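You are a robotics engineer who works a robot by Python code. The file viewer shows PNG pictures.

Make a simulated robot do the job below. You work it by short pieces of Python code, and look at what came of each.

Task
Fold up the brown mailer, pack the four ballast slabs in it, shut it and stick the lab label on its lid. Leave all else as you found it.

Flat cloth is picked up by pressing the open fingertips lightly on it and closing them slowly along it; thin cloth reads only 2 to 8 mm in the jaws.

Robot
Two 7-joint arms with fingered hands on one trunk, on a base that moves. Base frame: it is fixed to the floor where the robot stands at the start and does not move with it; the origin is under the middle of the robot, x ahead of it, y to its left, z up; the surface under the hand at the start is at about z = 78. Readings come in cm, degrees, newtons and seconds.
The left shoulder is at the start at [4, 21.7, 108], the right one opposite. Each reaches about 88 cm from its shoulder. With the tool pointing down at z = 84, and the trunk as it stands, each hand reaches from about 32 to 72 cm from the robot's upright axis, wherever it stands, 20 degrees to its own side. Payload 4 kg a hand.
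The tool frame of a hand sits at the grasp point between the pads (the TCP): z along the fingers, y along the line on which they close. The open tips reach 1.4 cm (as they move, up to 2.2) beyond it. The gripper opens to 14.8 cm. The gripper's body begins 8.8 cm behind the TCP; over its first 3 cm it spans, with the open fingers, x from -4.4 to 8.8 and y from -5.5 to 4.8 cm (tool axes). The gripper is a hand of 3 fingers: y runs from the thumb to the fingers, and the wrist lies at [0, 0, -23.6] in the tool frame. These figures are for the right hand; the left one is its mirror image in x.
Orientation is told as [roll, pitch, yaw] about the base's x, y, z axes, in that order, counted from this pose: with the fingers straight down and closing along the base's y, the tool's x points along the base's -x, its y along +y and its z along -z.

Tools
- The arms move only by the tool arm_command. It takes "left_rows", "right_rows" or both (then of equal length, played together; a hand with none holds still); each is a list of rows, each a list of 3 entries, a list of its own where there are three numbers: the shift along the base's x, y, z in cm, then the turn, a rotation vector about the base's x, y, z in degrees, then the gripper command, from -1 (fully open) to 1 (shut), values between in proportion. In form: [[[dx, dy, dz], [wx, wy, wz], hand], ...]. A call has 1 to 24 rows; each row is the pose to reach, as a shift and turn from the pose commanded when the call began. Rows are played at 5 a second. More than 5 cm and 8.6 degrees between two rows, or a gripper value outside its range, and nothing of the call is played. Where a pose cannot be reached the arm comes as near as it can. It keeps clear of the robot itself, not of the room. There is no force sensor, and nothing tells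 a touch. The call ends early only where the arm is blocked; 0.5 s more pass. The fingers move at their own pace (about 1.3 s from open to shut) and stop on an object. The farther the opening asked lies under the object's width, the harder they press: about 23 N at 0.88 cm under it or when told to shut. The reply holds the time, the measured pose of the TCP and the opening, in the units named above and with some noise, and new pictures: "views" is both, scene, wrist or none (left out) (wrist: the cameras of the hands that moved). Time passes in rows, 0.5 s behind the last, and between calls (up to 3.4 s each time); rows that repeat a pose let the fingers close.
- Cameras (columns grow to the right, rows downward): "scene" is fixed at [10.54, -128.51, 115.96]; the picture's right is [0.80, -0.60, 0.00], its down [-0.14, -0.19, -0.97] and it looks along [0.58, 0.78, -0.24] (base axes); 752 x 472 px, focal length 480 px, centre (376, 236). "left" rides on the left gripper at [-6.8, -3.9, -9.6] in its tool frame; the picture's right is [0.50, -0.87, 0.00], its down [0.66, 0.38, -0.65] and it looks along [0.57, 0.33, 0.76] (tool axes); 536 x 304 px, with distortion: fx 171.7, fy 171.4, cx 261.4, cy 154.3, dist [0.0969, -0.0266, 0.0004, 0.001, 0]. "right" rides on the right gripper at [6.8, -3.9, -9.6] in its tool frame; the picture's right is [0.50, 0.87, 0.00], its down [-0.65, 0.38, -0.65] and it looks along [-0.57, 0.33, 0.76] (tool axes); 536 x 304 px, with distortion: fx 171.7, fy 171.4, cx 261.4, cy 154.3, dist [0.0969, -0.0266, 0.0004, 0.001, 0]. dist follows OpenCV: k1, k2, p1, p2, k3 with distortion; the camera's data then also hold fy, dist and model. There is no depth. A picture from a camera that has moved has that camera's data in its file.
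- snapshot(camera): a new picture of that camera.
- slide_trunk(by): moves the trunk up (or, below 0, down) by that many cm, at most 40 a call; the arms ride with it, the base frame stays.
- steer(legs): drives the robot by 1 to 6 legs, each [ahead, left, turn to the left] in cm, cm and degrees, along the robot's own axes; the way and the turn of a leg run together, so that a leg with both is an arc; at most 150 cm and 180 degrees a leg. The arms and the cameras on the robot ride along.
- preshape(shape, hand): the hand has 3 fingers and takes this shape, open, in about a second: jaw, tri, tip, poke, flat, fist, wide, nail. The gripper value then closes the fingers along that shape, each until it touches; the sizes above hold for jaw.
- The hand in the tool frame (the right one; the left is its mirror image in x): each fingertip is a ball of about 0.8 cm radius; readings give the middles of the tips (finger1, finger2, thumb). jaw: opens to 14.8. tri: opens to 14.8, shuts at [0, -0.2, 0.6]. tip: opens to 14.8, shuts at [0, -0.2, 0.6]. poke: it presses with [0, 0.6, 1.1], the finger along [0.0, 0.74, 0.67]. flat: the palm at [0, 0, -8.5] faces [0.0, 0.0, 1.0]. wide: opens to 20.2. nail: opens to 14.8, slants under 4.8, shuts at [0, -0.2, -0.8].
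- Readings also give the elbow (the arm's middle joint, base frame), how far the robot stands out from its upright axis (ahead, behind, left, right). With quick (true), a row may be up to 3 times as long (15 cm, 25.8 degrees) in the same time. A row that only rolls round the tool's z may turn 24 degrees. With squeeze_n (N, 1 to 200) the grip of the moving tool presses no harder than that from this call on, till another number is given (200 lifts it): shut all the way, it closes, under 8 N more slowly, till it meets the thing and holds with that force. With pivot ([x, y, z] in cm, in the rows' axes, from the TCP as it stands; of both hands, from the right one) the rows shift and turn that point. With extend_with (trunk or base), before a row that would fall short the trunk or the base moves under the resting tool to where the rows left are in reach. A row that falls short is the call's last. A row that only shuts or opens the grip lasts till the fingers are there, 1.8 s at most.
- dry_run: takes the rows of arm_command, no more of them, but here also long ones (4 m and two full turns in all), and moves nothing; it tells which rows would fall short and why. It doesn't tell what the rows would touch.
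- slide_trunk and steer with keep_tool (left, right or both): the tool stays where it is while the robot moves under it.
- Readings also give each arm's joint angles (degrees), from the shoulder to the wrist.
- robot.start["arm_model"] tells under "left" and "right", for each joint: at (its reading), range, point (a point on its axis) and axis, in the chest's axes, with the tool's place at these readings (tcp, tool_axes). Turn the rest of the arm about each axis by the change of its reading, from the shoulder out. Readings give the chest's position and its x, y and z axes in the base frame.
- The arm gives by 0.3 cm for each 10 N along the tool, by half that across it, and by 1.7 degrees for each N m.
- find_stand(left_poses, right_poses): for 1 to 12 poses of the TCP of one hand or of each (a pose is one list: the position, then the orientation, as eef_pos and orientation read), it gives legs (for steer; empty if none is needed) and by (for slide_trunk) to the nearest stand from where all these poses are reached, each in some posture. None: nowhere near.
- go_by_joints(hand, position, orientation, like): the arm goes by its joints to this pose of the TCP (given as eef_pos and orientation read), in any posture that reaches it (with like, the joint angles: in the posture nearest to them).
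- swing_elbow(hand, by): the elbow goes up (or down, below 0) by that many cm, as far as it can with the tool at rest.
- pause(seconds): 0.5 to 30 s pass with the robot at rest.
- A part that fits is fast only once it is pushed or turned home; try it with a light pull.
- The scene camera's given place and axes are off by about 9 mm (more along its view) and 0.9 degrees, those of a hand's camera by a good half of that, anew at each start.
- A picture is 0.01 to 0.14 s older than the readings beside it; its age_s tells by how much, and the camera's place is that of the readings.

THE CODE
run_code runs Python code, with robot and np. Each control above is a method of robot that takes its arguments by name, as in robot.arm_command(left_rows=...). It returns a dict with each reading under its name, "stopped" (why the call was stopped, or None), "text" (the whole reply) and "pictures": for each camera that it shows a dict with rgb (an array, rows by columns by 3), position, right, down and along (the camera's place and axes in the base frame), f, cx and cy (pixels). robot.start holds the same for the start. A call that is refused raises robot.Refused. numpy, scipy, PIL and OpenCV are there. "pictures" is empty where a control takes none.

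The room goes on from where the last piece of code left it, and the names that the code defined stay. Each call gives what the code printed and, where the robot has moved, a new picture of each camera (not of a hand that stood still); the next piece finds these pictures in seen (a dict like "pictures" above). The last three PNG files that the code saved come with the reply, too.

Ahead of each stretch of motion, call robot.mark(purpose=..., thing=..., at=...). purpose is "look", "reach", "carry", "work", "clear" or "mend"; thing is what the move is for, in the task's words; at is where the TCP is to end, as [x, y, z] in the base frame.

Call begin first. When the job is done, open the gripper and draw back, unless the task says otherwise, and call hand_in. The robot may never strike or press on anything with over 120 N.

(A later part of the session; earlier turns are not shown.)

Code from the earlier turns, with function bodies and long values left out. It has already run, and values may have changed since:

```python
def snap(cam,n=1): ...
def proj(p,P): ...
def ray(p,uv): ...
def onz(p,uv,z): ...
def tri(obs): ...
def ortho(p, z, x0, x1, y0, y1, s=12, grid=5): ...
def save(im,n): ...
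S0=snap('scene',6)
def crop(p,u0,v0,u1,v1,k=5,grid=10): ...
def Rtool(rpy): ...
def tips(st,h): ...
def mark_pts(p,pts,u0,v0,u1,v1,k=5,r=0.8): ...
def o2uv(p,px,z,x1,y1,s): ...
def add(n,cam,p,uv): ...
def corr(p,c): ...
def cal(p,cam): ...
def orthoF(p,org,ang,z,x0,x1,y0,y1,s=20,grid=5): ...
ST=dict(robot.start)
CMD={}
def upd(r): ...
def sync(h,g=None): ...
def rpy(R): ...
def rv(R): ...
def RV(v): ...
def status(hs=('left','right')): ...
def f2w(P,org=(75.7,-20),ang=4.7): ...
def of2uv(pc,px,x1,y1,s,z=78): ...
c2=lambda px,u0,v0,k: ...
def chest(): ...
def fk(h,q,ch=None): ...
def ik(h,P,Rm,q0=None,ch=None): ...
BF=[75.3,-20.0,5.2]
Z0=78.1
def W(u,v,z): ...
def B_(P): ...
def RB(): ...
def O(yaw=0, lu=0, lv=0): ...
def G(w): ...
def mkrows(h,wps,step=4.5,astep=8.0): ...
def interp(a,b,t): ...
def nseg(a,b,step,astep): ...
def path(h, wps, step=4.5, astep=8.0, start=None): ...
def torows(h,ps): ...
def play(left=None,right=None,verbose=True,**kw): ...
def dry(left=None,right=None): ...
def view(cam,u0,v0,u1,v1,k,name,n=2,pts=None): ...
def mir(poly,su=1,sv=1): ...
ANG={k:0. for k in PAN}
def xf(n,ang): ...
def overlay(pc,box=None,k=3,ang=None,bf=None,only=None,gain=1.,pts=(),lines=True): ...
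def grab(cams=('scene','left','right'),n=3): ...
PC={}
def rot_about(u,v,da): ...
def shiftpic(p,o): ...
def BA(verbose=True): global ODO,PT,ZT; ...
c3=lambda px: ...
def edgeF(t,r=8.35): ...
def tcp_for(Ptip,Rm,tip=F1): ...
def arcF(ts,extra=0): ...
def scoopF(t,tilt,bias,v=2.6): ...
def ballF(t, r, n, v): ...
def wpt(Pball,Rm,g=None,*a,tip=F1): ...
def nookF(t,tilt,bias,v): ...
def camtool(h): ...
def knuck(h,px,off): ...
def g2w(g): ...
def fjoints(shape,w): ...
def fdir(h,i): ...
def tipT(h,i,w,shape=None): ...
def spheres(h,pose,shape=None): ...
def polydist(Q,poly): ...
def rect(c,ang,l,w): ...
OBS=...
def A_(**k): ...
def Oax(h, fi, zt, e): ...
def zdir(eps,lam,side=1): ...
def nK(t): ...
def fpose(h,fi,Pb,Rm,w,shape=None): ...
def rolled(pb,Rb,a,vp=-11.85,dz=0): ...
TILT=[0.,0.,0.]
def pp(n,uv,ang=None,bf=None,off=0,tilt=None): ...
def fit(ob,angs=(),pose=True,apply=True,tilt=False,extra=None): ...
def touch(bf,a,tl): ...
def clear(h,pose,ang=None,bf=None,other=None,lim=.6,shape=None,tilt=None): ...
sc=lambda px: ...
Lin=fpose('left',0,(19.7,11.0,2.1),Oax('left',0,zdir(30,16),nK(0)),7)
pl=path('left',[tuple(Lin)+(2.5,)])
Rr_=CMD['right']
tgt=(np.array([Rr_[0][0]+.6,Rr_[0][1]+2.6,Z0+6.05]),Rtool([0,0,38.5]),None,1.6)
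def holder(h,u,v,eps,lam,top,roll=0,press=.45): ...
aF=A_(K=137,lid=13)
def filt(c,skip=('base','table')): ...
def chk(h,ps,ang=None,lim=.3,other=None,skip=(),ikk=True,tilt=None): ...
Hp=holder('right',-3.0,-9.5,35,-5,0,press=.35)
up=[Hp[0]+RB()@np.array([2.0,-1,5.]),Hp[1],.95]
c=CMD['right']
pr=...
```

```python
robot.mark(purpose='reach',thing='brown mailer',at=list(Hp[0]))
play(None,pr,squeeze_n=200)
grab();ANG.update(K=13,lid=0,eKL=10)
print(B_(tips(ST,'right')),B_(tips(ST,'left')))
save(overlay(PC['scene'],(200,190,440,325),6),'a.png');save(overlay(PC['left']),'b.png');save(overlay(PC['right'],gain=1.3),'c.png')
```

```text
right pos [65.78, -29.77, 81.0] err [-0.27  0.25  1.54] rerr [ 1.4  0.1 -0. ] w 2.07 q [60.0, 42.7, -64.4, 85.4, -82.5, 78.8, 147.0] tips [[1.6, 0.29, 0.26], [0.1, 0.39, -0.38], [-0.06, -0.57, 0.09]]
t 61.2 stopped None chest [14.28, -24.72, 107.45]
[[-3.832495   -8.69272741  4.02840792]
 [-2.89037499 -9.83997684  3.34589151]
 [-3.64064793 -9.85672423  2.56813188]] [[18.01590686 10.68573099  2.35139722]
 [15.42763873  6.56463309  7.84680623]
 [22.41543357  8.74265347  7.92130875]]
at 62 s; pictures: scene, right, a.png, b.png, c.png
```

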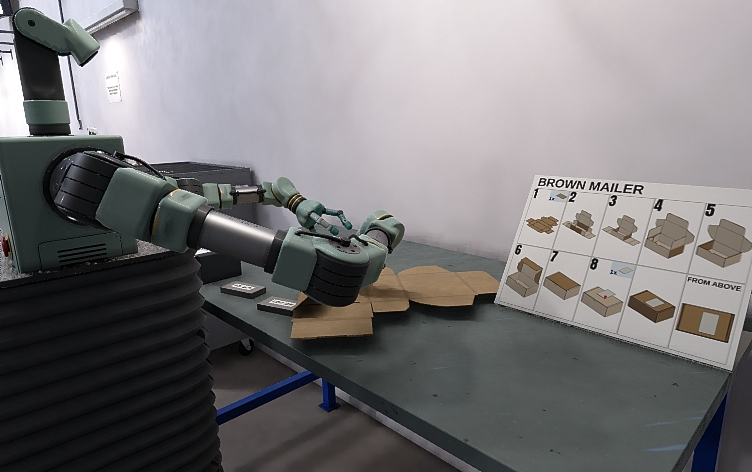

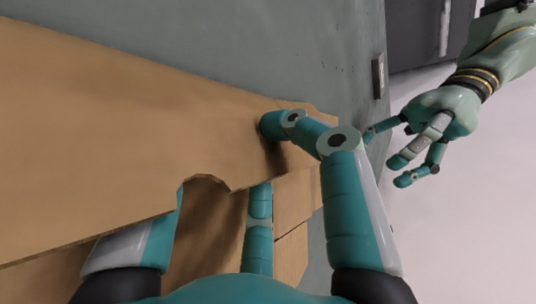

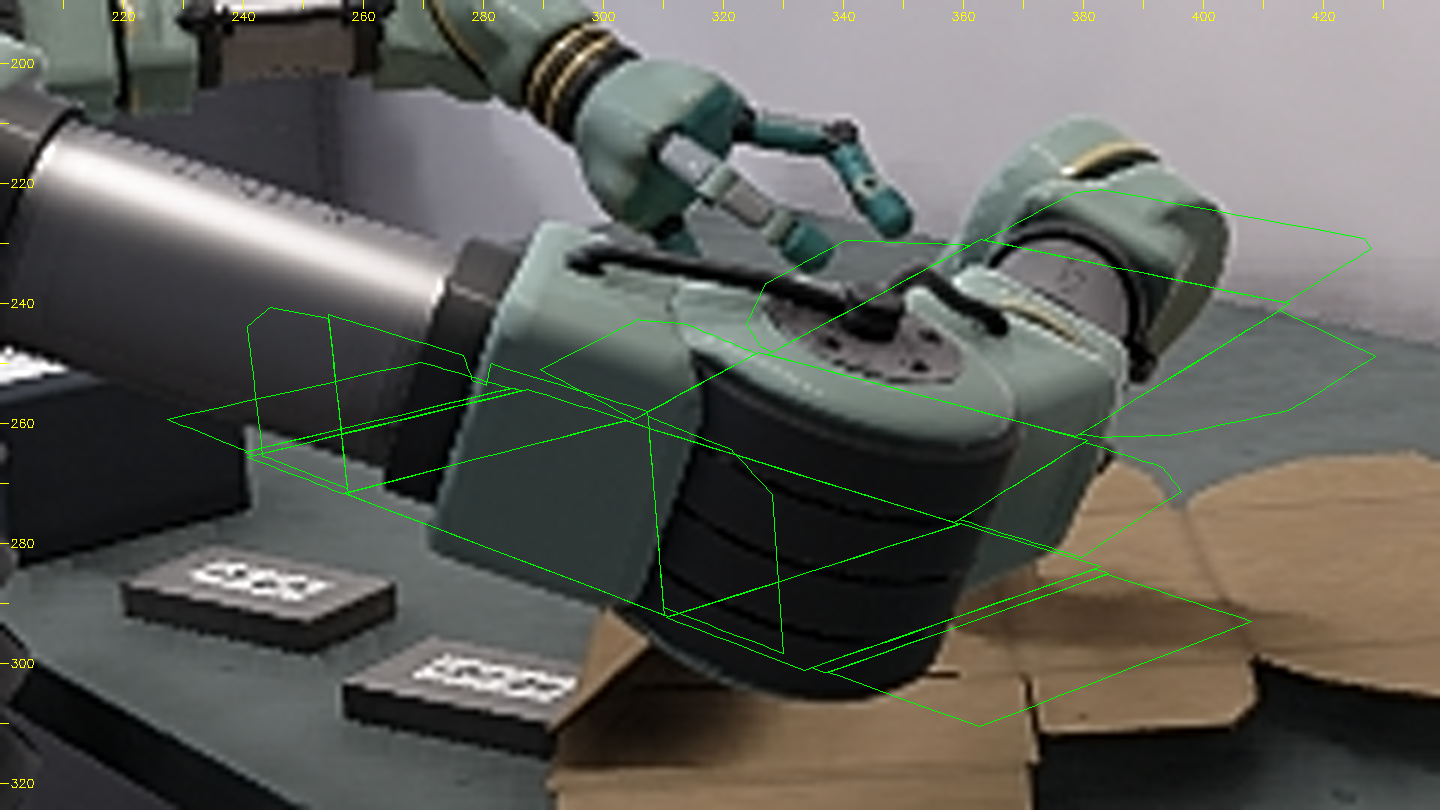

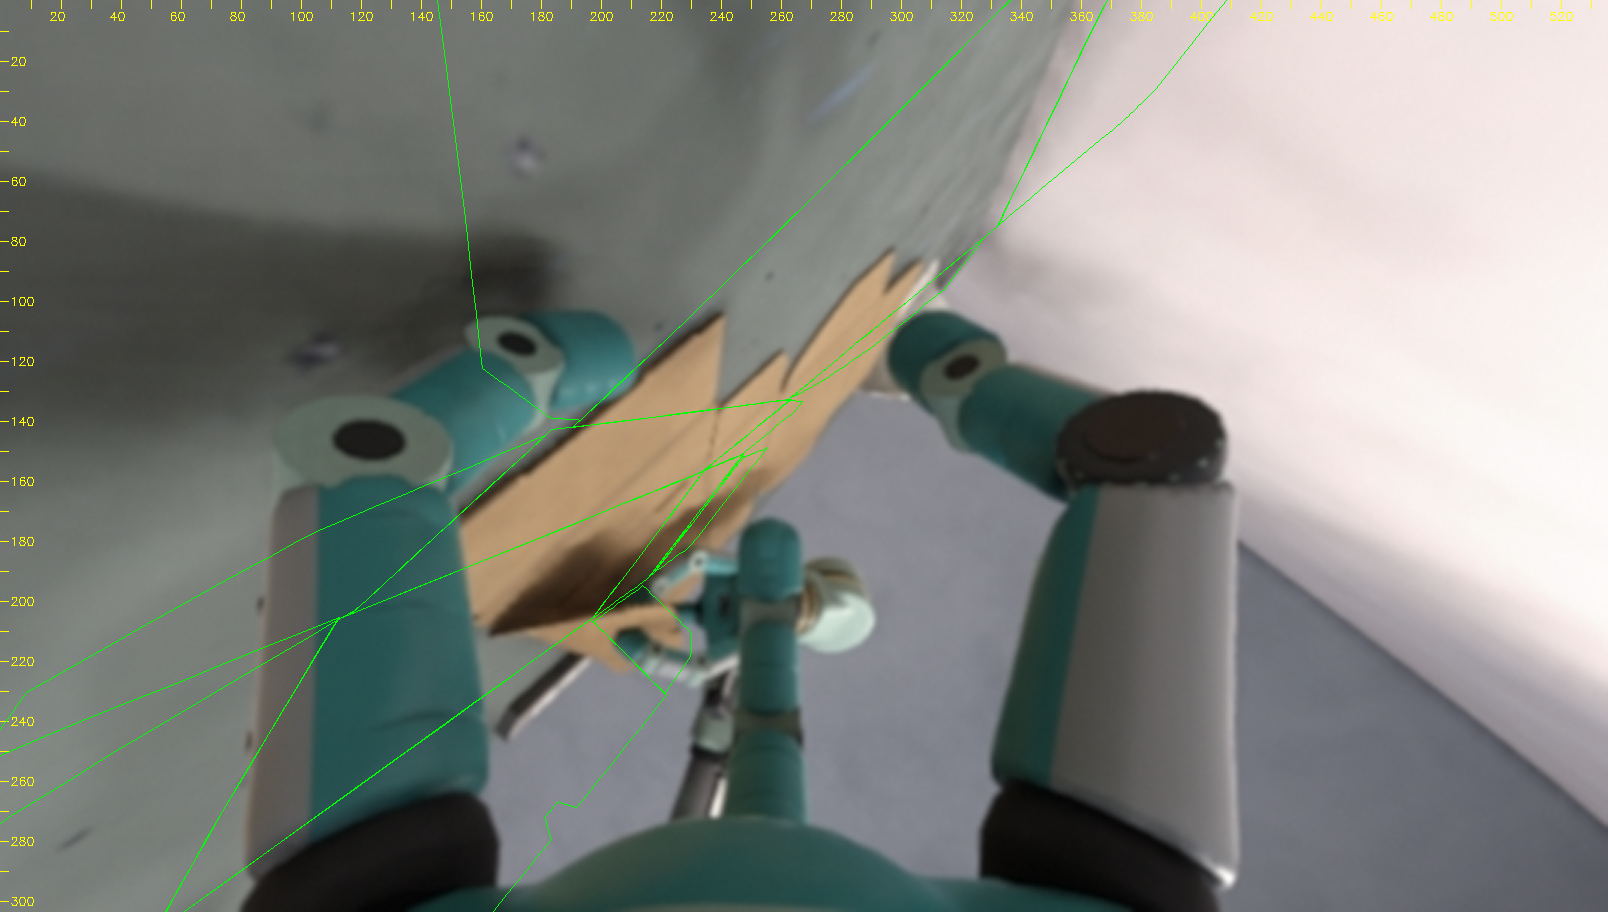

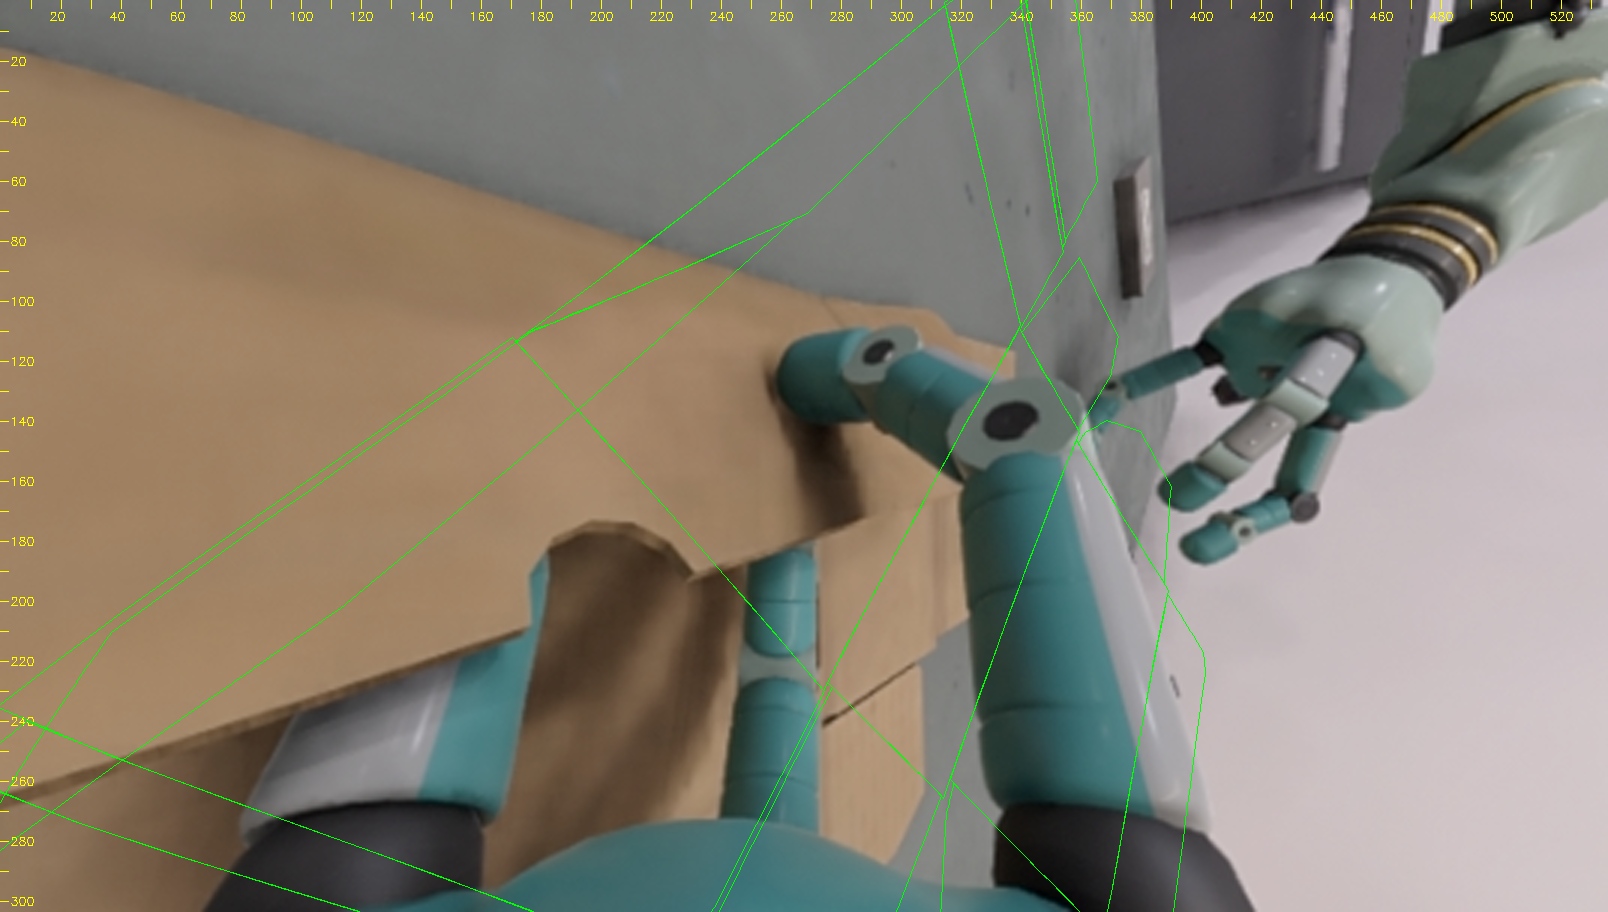

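```python
robot.mark(purpose='mend',thing='brown mailer',at=list(CMD['right'][0]+[0,0,2]))
play(None,path('right',[(CMD['right'][0]+[0,0,2.0],None,None)]))
grab(n=4)
save(overlay(PC['scene'],(180,160,752,390),3,lines=False),'a.png');save(overlay(PC['left'],lines=False),'b.png');save(overlay(PC['right'],gain=1.3,lines=False),'c.png')
```

```text
right pos [66.0, -29.94, 81.85] err [-0.05  0.08  0.39] rerr [ 0.4  0.1 -0.4] w 1.97 q [61.2, 43.3, -64.6, 86.8, -83.3, 79.0, 149.1] tips [[1.3, 0.1, 0.17], [-0.08, 0.28, -0.15], [-0.04, -0.74, -0.02]]
t 63.0 stopped None chest [14.44, -24.87, 107.46]
at 63 s; pictures: scene, right, a.png, b.png, c.png
```

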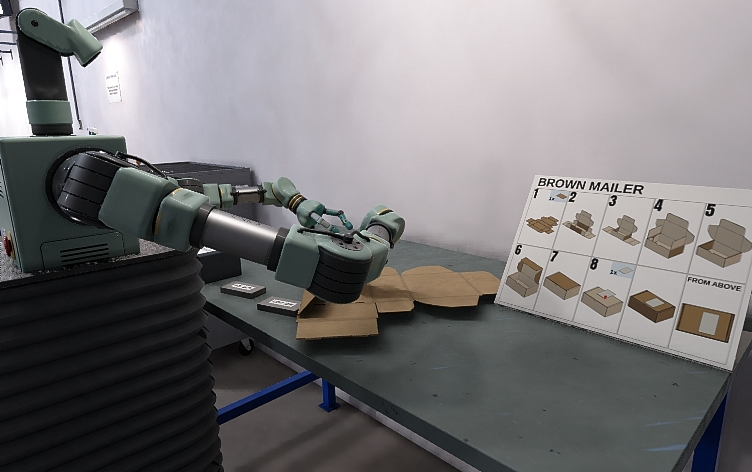

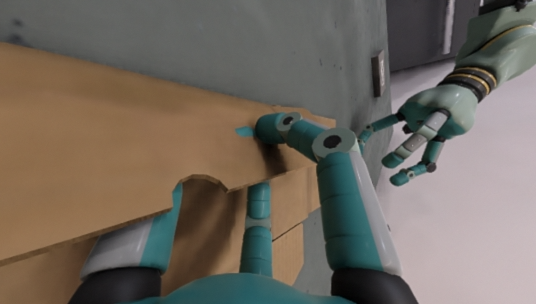

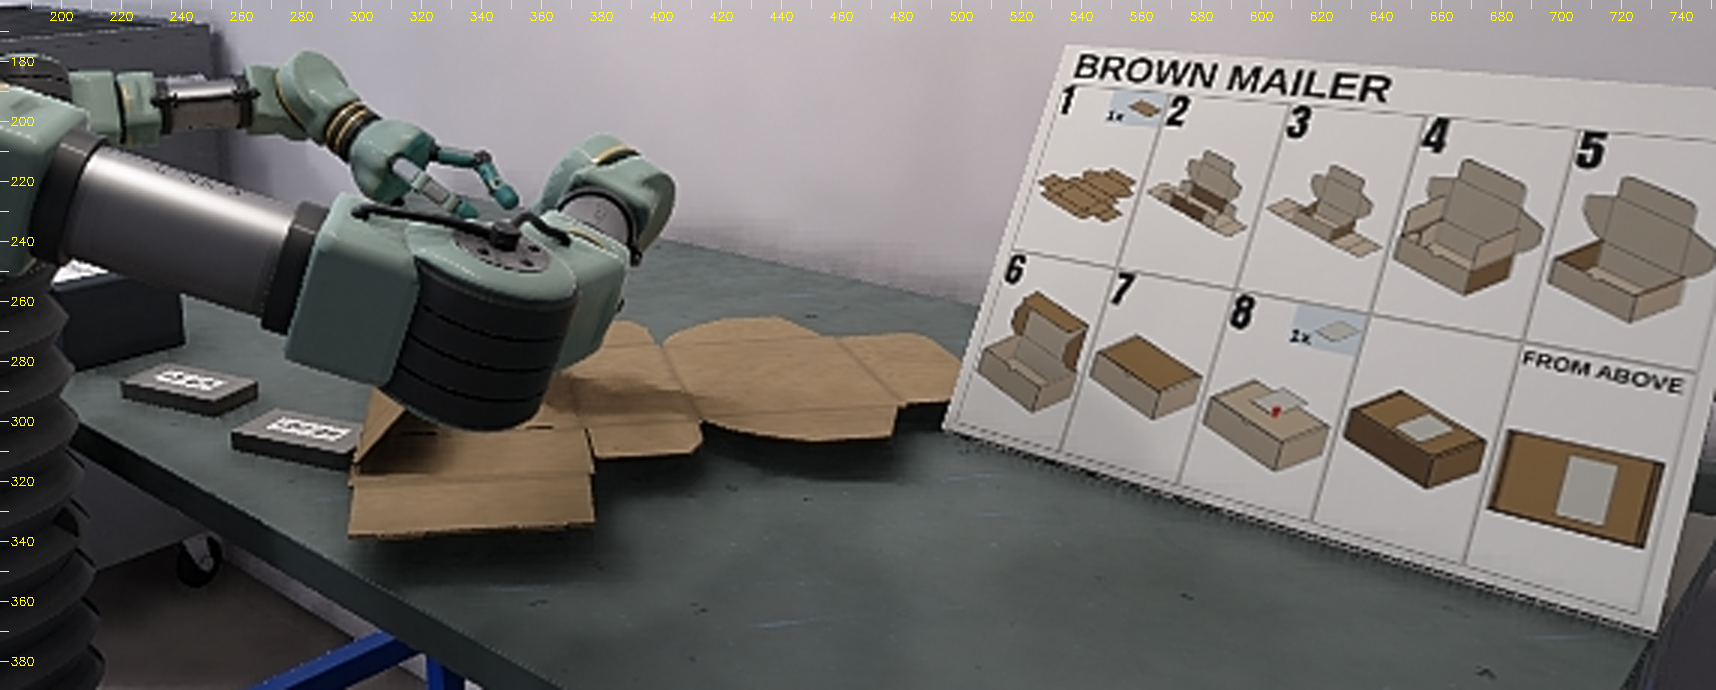

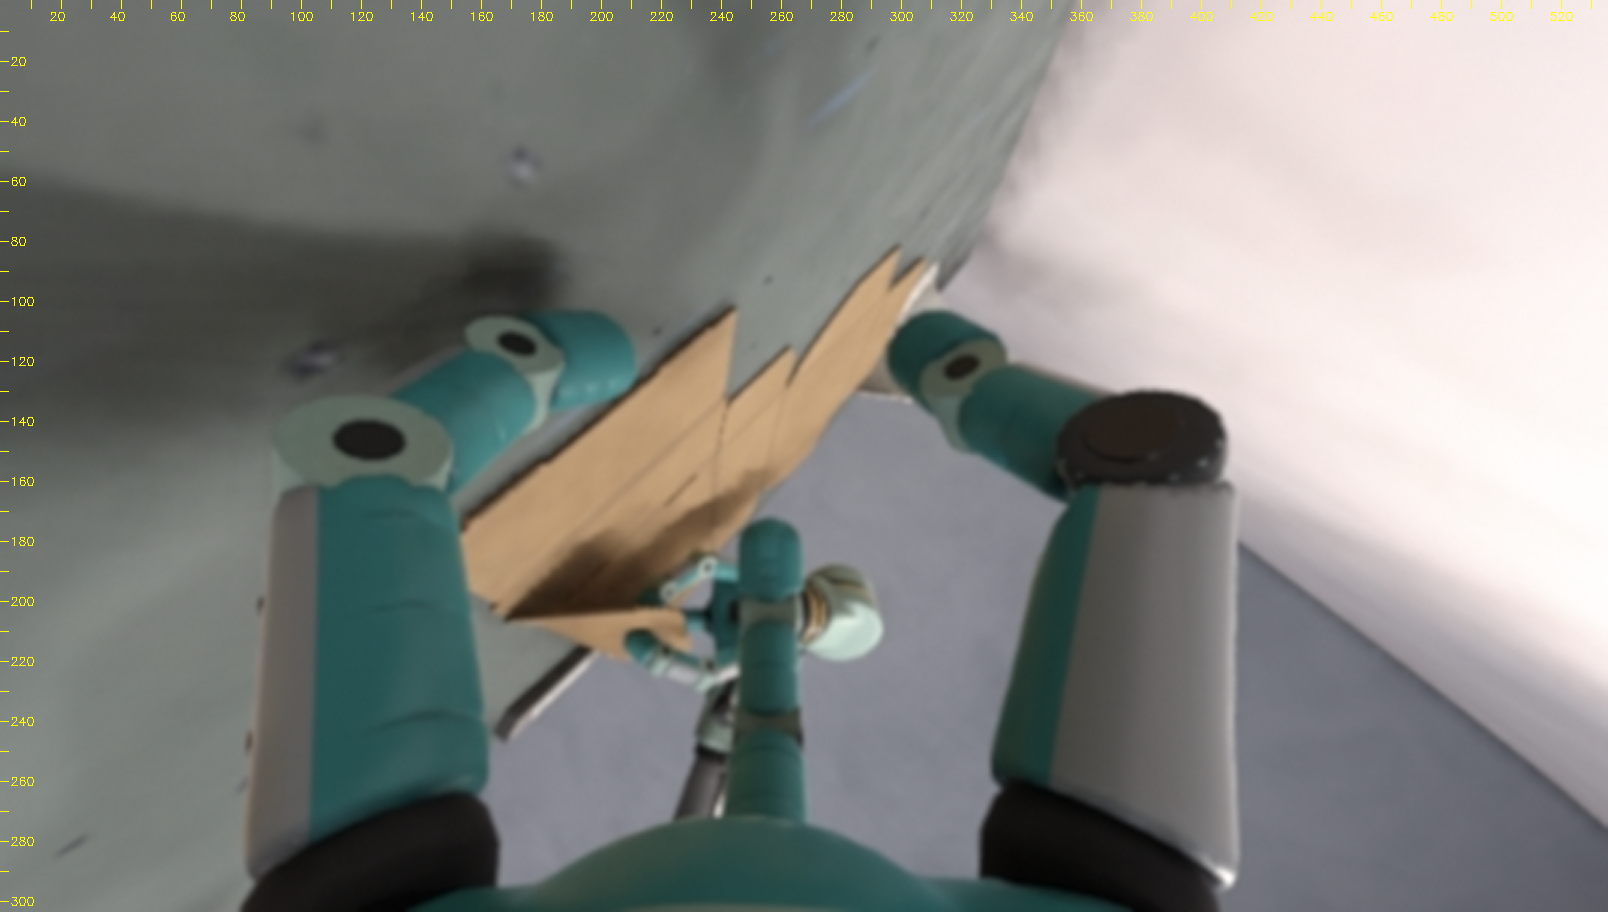

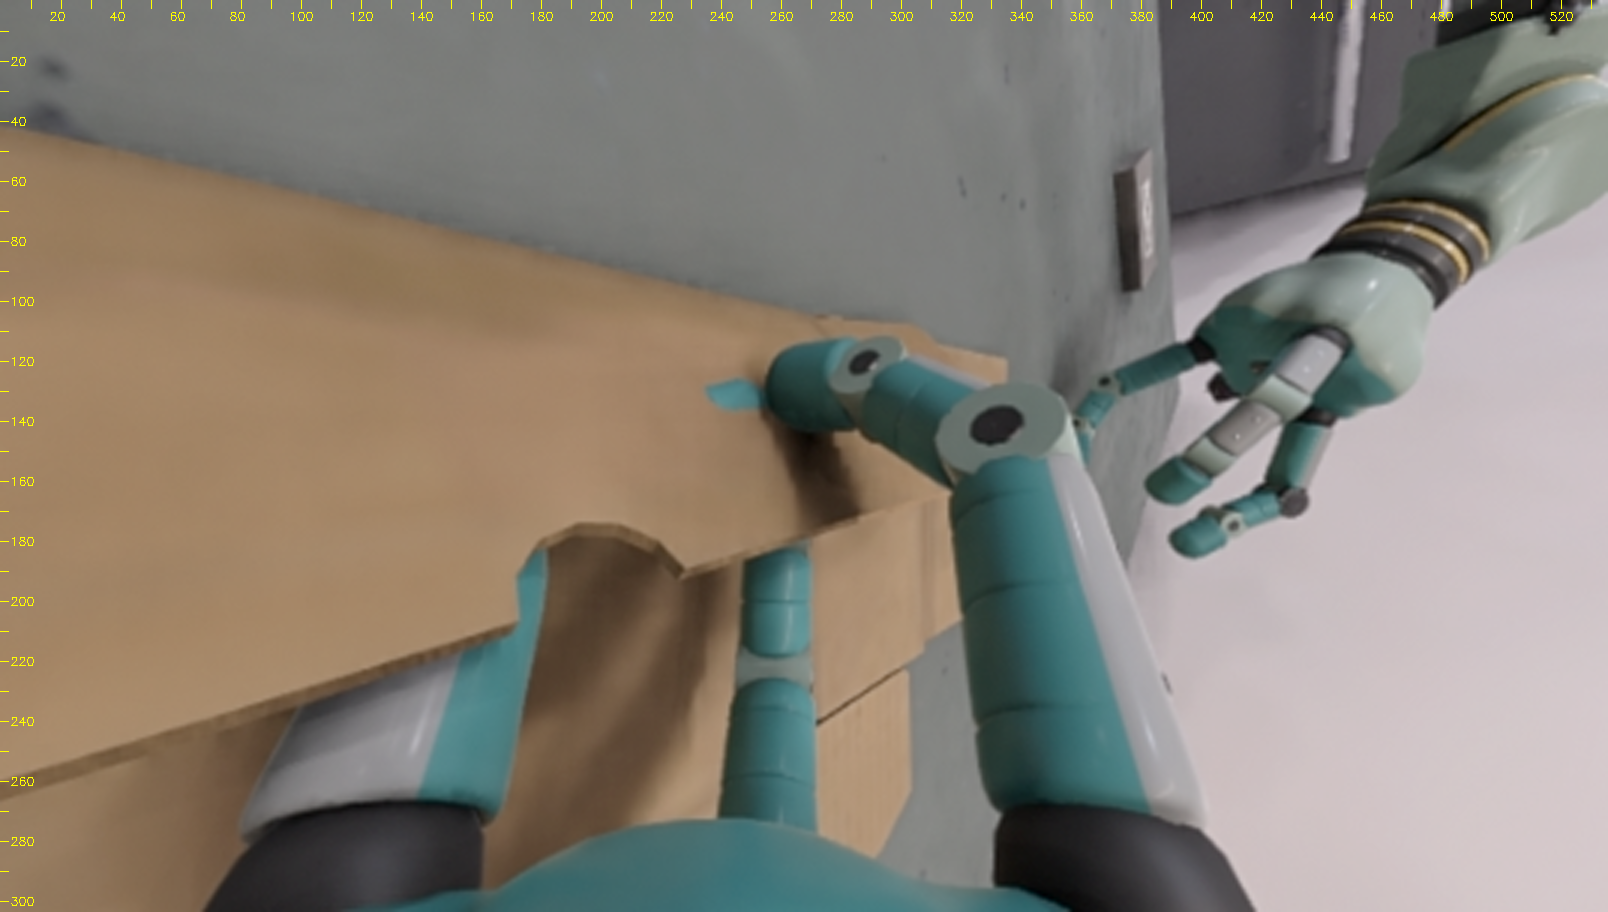

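```python
sc=lambda px:c2(px,180,160,3)
print('card now',onz(PC['scene'],sc((943,428)),Z0+.2),onz(PC['scene'],sc((1657,629)),Z0+.2))
S=cal(S0,'scene');print('card was',onz(S,c2((34,682),480,165,5),Z0+.2),onz(S,c2((1193,1013),480,165,5),Z0+.2))
ob=[('iR',(-7.2,-28.95),'scene',sc((348,536))),('iR',(7.2,-28.95),'scene',sc((594,522))),('eKR',(14.3,-18.9),'scene',sc((694,453))),('eKR',(8.05,-18.9),'scene',sc((594,458))),('flR',(28.2,-18.4),'scene',sc((893,436))),('lid',(16.2,-11),'scene',sc((702,421))),('lid',(16.2,11),'scene',sc((664,345))),('flL',(28.2,18.4),'scene',sc((778,318))),('oR',(-7.85,-20.2),'scene',sc((348,484))),('eFR',(-8.05,-18.9),'scene',sc((353,473))),
('iL',(7.2,28.95),'left',c3((737,307))),('eKL',(14.3,18.9),'left',c3((795,348))),('flL',(28.2,18.4),'left',c3((899,246))),('eFL',(-8.05,18.9),'left',c3((503,619))),
('F',(-16.1,-1),'right',c3((516,626))),('F',(-16.1,1),'right',c3((682,575))),('base',(7.95,11.6),'right',c3((817,722))),('iL',(-7.2,28.95),'right',c3((1007,360)))]
BF[:]=[66,-38,-35];TILT[:]=[0,0,1];ANG.update(F=130,K=0,lid=0,eKL=0)
fit(ob,['F','K','lid','oR','oL'],tilt=True)
for n,uv in [('base',(-7.75,-11.85)),('base',(-7.75,11.85)),('base',(7.75,11.85)),('base',(7.75,-11.85)),('lid',(19.3,11)),('lid',(19.3,-11)),('tuck',(38.9,-9.2)),('tuck',(38.9,9.2)),('iR',(-7.2,-29)),('iR',(7.2,-29)),('iL',(-7.2,29)),('iL',(7.2,29))]: print(n,uv,np.round(pp(n,uv)[0]-[0,0,Z0+.12],1))
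save(overlay(PC['scene'],(200,220,540,360),5),'a.png');save(overlay(PC['left']),'b.png');save(overlay(PC['right'],gain=1.3),'c.png')
```

```text
card now [ 89.46391716 -63.61288771  78.3       ] [  95.88187188 -105.47552106   78.3       ]
card was [ 88.80241235 -62.05742209  78.3       ] [  94.97987012 -103.91476011   78.3       ]
[ 65.64 -37.29 -31.34] [-4.18 -0.07  1.16] {'F': 135.2, 'K': 0.6, 'lid': 0.0, 'oR': -1.2, 'oL': 2.8} [0.9 1.1 0.9 1.1 2.3 1.  1.8 0.2 0.8 1.1 2.  1.4 2.  3.  1.8 1.9 1.5 3.2]
base (-7.75, -11.85) [ 52.9 -43.3   2. ]
base (-7.75, 11.85) [ 65.2 -23.2   0.3]
base (7.75, 11.85) [ 78.4 -31.2   0.3]
base (7.75, -11.85) [ 66.1 -51.4   2. ]
lid (19.3, 11) [ 87.8 -37.9   0.5]
lid (19.3, -11) [ 76.4 -56.7   2.1]
tuck (38.9, -9.2) [ 94.1 -65.3   2.2]
tuck (38.9, 9.2) [103.6 -49.7   0.9]
iR (-7.2, -29) [ 44.4 -58.3   2.9]
iR (7.2, -29) [ 56.7 -65.8   2.9]
iL (-7.2, 29) [74.6 -8.8 -0.1]
iL (7.2, 29) [ 86.9 -16.3  -0.1]
at 63 s; pictures: a.png, b.png, c.png
```

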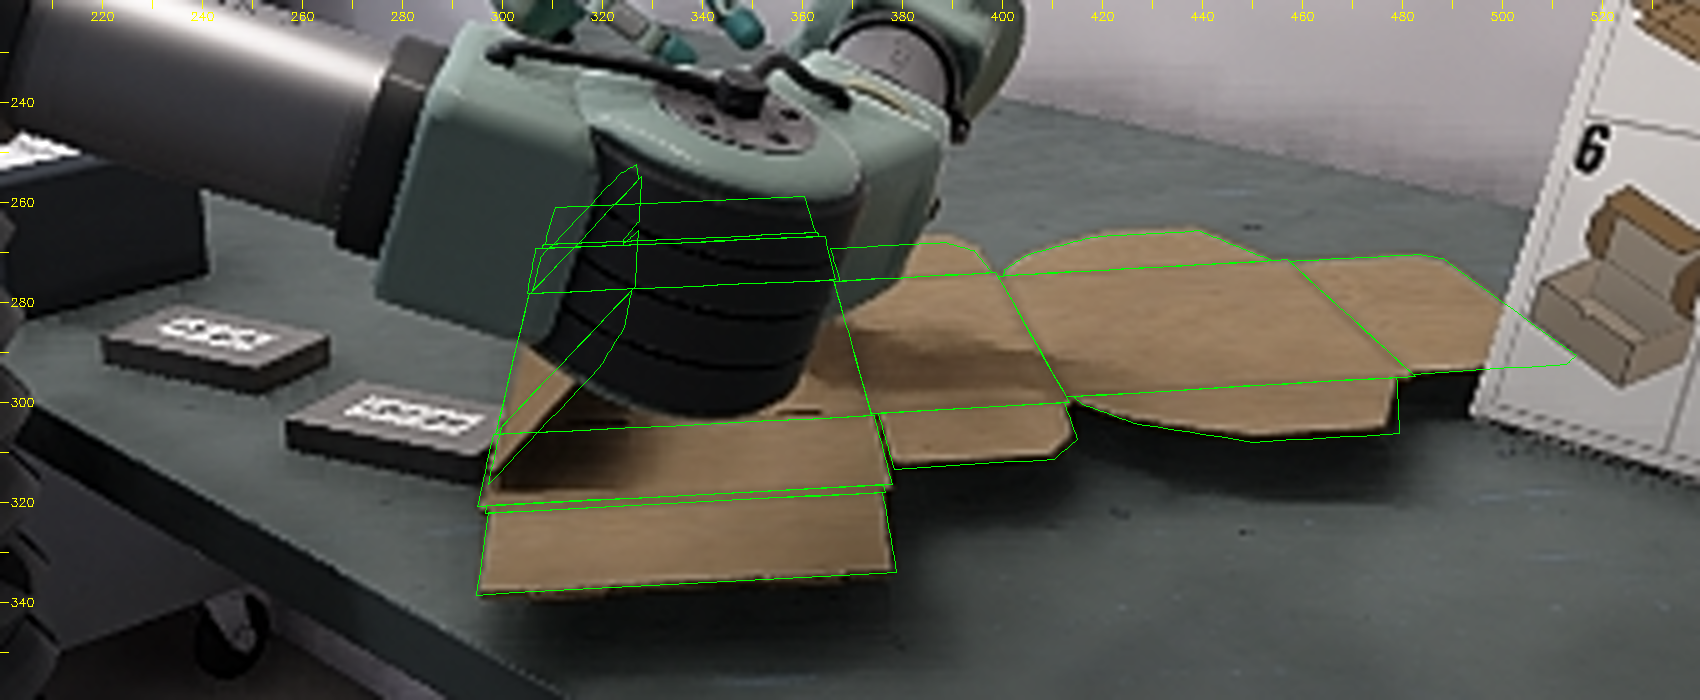

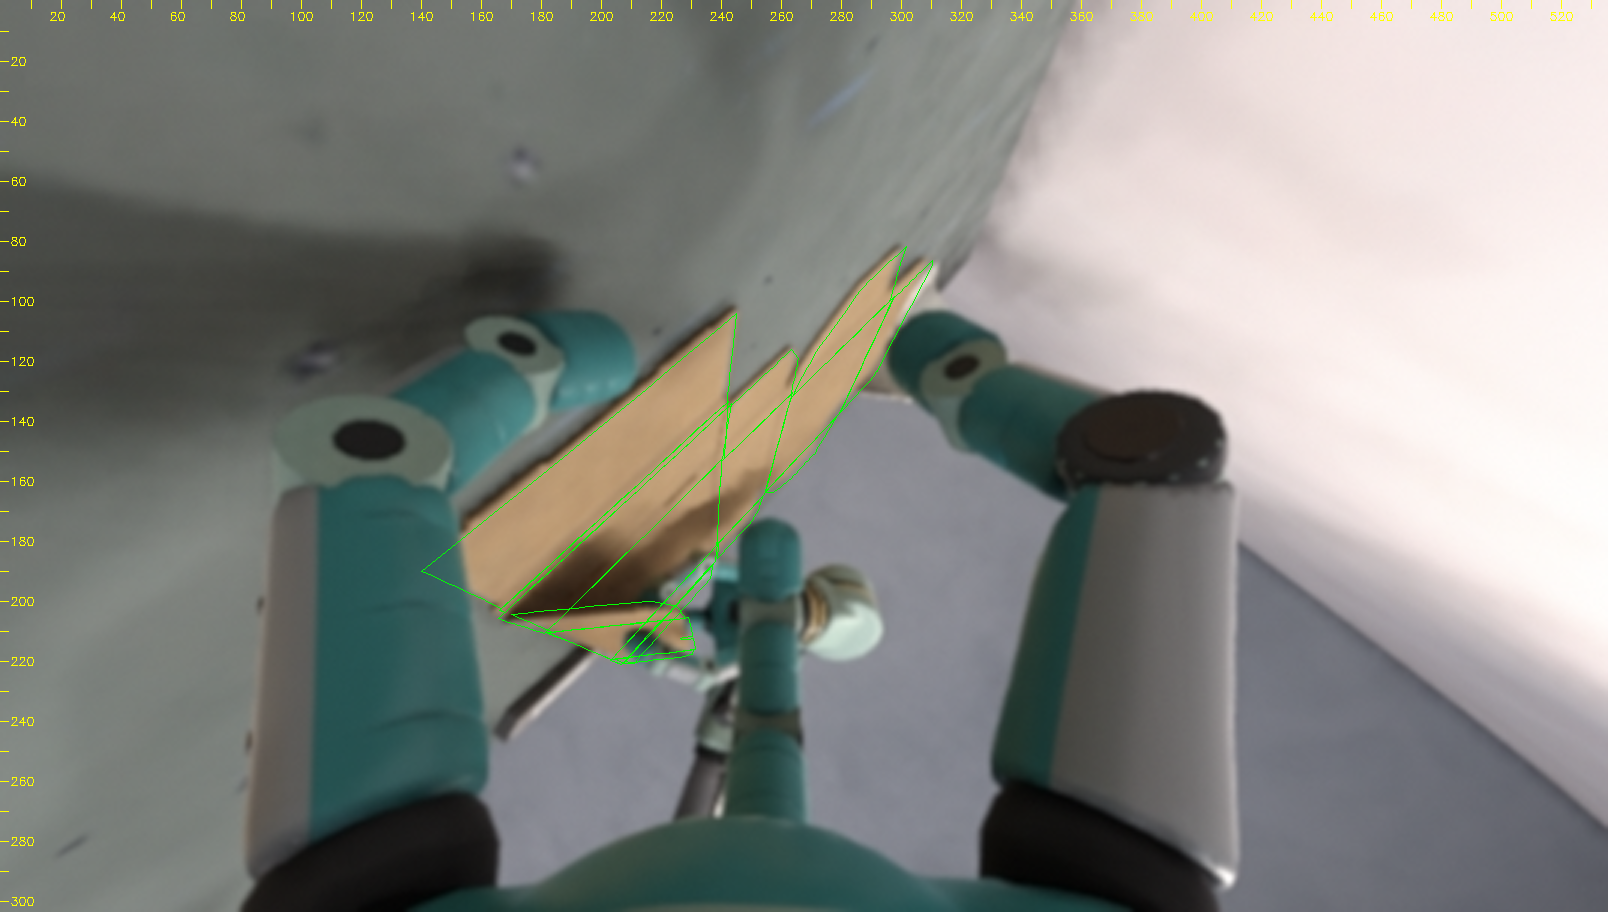

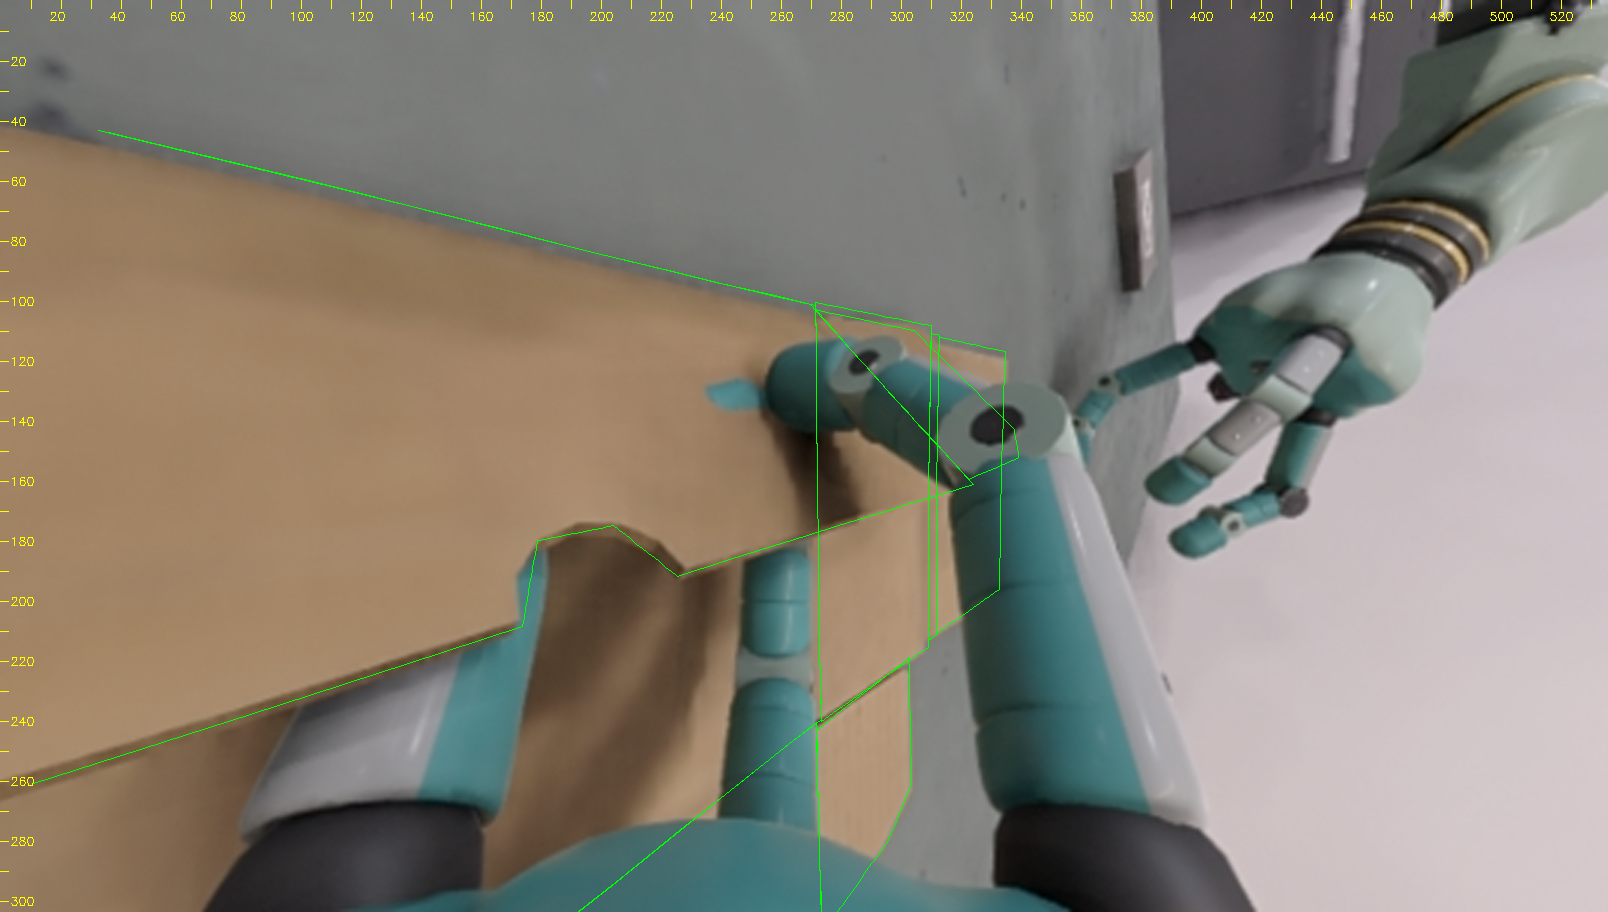

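```python
OBS['card']=([(89.3,-63.2),(95.9,-105.5),(110,-103),(104,-61)],104)
def Tpanel(n,ang,bf,tl):
    o=pp(n,[(0,0),(1,0),(0,1)],ang,bf,tilt=tl);ex=o[1]-o[0];ey=o[2]-o[0];return np.stack([ex,ey,np.cross(ex,ey)],1),o[0]
def attach(h,n):
    Rw,tw=Tpanel(n,ANG,BF,TILT);return Rw.T@(CMD[h][0]-tw),Rw.T@CMD[h][1]
def carried(att,n,ang,bf,tl):
    Rw,tw=Tpanel(n,ang,bf,tl);return tw+Rw@att[0],Rw@att[1]
att=attach('right','F');print(att[0],att[1][:,2],att[1]@fdir('right',0))
keys=[(A_(F=128),[65.6,-36.5,-27],[-2,4,3.2]),(A_(F=112),[66.5,-32,-10],[0,7,4.8]),(A_(F=98),[67.5,-25,6],[3,8.5,5.4]),(A_(F=90),[67.6,-20.3,13],[7,8.7,5.6])]
wp=[carried(att,'F',*k)+(None,3) for k in keys]
pr=path('right',wp);print(len(pr))
q=None
for k,w in zip(keys,wp):
    q,e=ik('right',w[0],w[1],q);print(np.round(w[0],1),q,e,clear('right',[w[0],w[1],1],k[0],k[1],tilt=k[2],lim=.2))
    print('   ',[np.round(pp(n,uv,k[0],k[1],tilt=k[2])[0]-[0,0,Z0],1).tolist() for n,uv in [('tuck',(38.9,-10)),('iL',(-7.2,29)),('iL',(7.2,29)),('iR',(-7.2,-29))]])
Lup=[CMD['left'][0]+np.array([-5,16,8.]),CMD['left'][1],CMD['left'][2]]
print(ik('left',Lup[0],Lup[1]),[clear('left',Lup,k[0],k[1],tilt=k[2],lim=2) for k in keys])
dry(path('left',[tuple(Lup)]),pr)
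```

```text
[-12.61562532   6.25466333   1.23681662] [ 0.78311206  0.62106197 -0.03189872] [-0.31032466  0.34581779 -0.88544942]
10
[ 65.3 -29.2  84.5] [ 64.8  42.2 -65.2  87.1 -83.9  82.4 145.3] 0.0 {'f1mid/F': -0.3, 'f1dist/F': -0.8, 'f1tip/F': -0.4, 'thmid/F': 0.2}
    [[95.7, -63.0, 1.3], [72.4, -7.4, 3.6], [85.1, -13.9, 2.6], [46.1, -59.1, 4.5]]
[ 63.4 -25.1  87.6] [ 73.1  36.2 -69.7  88.8 -88.7  88.2 134. ] 0.0 {'f1mid/F': -0.3, 'f1dist/F': -0.8, 'f1tip/F': -0.4, 'thmid/F': 0.2}
    [[102.8, -48.6, 0.5], [64.6, -2.2, 6.6], [78.7, -4.7, 4.9], [54.4, -59.3, 5.4]]
[ 61.9 -19.6  89.4] [ 77.3  28.7 -71.7  89.  -91.6  88.5 122.7] 0.0 {'f1mid/F': -0.3, 'f1dist/F': -0.8, 'f1tip/F': -0.4, 'thmid/F': 0.2}
    [[106.8, -30.9, -0.4], [57.7, 3.0, 8.9], [71.9, 4.5, 6.8], [63.2, -54.6, 4.7]]
[ 60.9 -16.1  90.3] [ 76.6  25.8 -70.3  91.1 -92.9  84.2 119.2] 0.0 {'f1mid/F': -0.3, 'f1dist/F': -0.8, 'f1tip/F': -0.4, 'thmid/F': 0.2}
    [[107.2, -21.4, -1.0], [54.9, 6.2, 11.1], [68.7, 9.4, 8.9], [66.6, -50.0, 3.0]]
(array([ 78.4,  38.1, -64.1,  40.7, -79.4,  89.7, -41.8]), 0.0) [{}, {}, {}, {}]
every row is in reach
left fingertips at the last pose, as now bent (base frame): [[78.8, 9.8, 88.3], [76.9, 5.3, 93.8], [83.6, 8.6, 93.8]]
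right fingertips at the last pose, as now bent (base frame): [[59.4, -16.1, 90.6], [60.9, -15.8, 90.8], [60.8, -16.4, 90.0]]
at 63 s; pictures: scene
```

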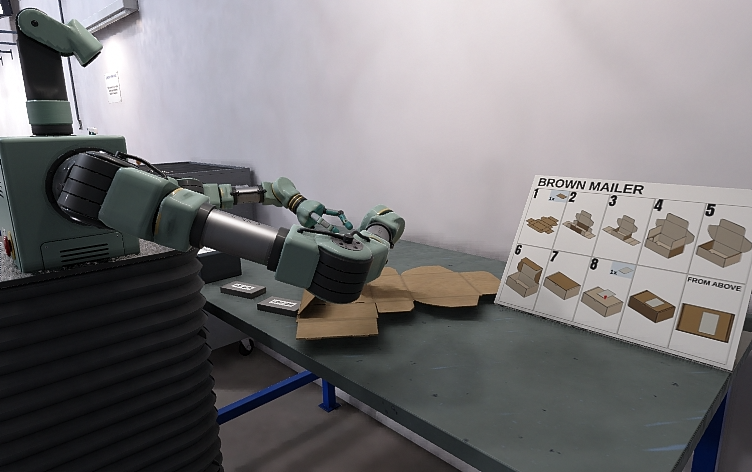

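```python
pr=[list(CMD['right'])]*2+path('right',[w[:3]+(2,) for w in wp[:3]],astep=6)
robot.mark(purpose='mend',thing='brown mailer',at=list(pr[-1][0]))
play(path('left',[tuple(Lup)]),pr)
grab();ANG.update(keys[2][0]);BF[:]=keys[2][1];TILT[:]=keys[2][2]
save(overlay(PC['scene'],(200,190,540,340),5),'a.png');save(overlay(PC['left']),'b.png');save(overlay(PC['right'],gain=1.3),'c.png')
```

```text
left pos [79.74, 8.27, 92.34] err [-0.07  0.13  0.12] rerr [ 0.1 -0.  -0. ] w 6.95 q [77.9, 40.2, -64.0, 45.2, -78.8, 88.1, -39.2] tips [[-3.7, 2.06, 0.62], [3.64, 2.13, 0.58], [0.07, -4.26, 0.62]]
right pos [61.68, -19.49, 89.55] err [-0.17  0.07  0.15] rerr [-0.1  0.  -0.1] w 1.88 q [77.2, 29.3, -71.2, 91.4, -92.0, 87.9, 125.1] tips [[1.17, 0.03, 0.17], [-0.3, 0.25, -0.11], [0.05, -0.74, 0.17]]
t 66.1 stopped None chest [14.64, -24.81, 107.48]
at 66 s; pictures: scene, right, left, a.png, b.png, c.png
```

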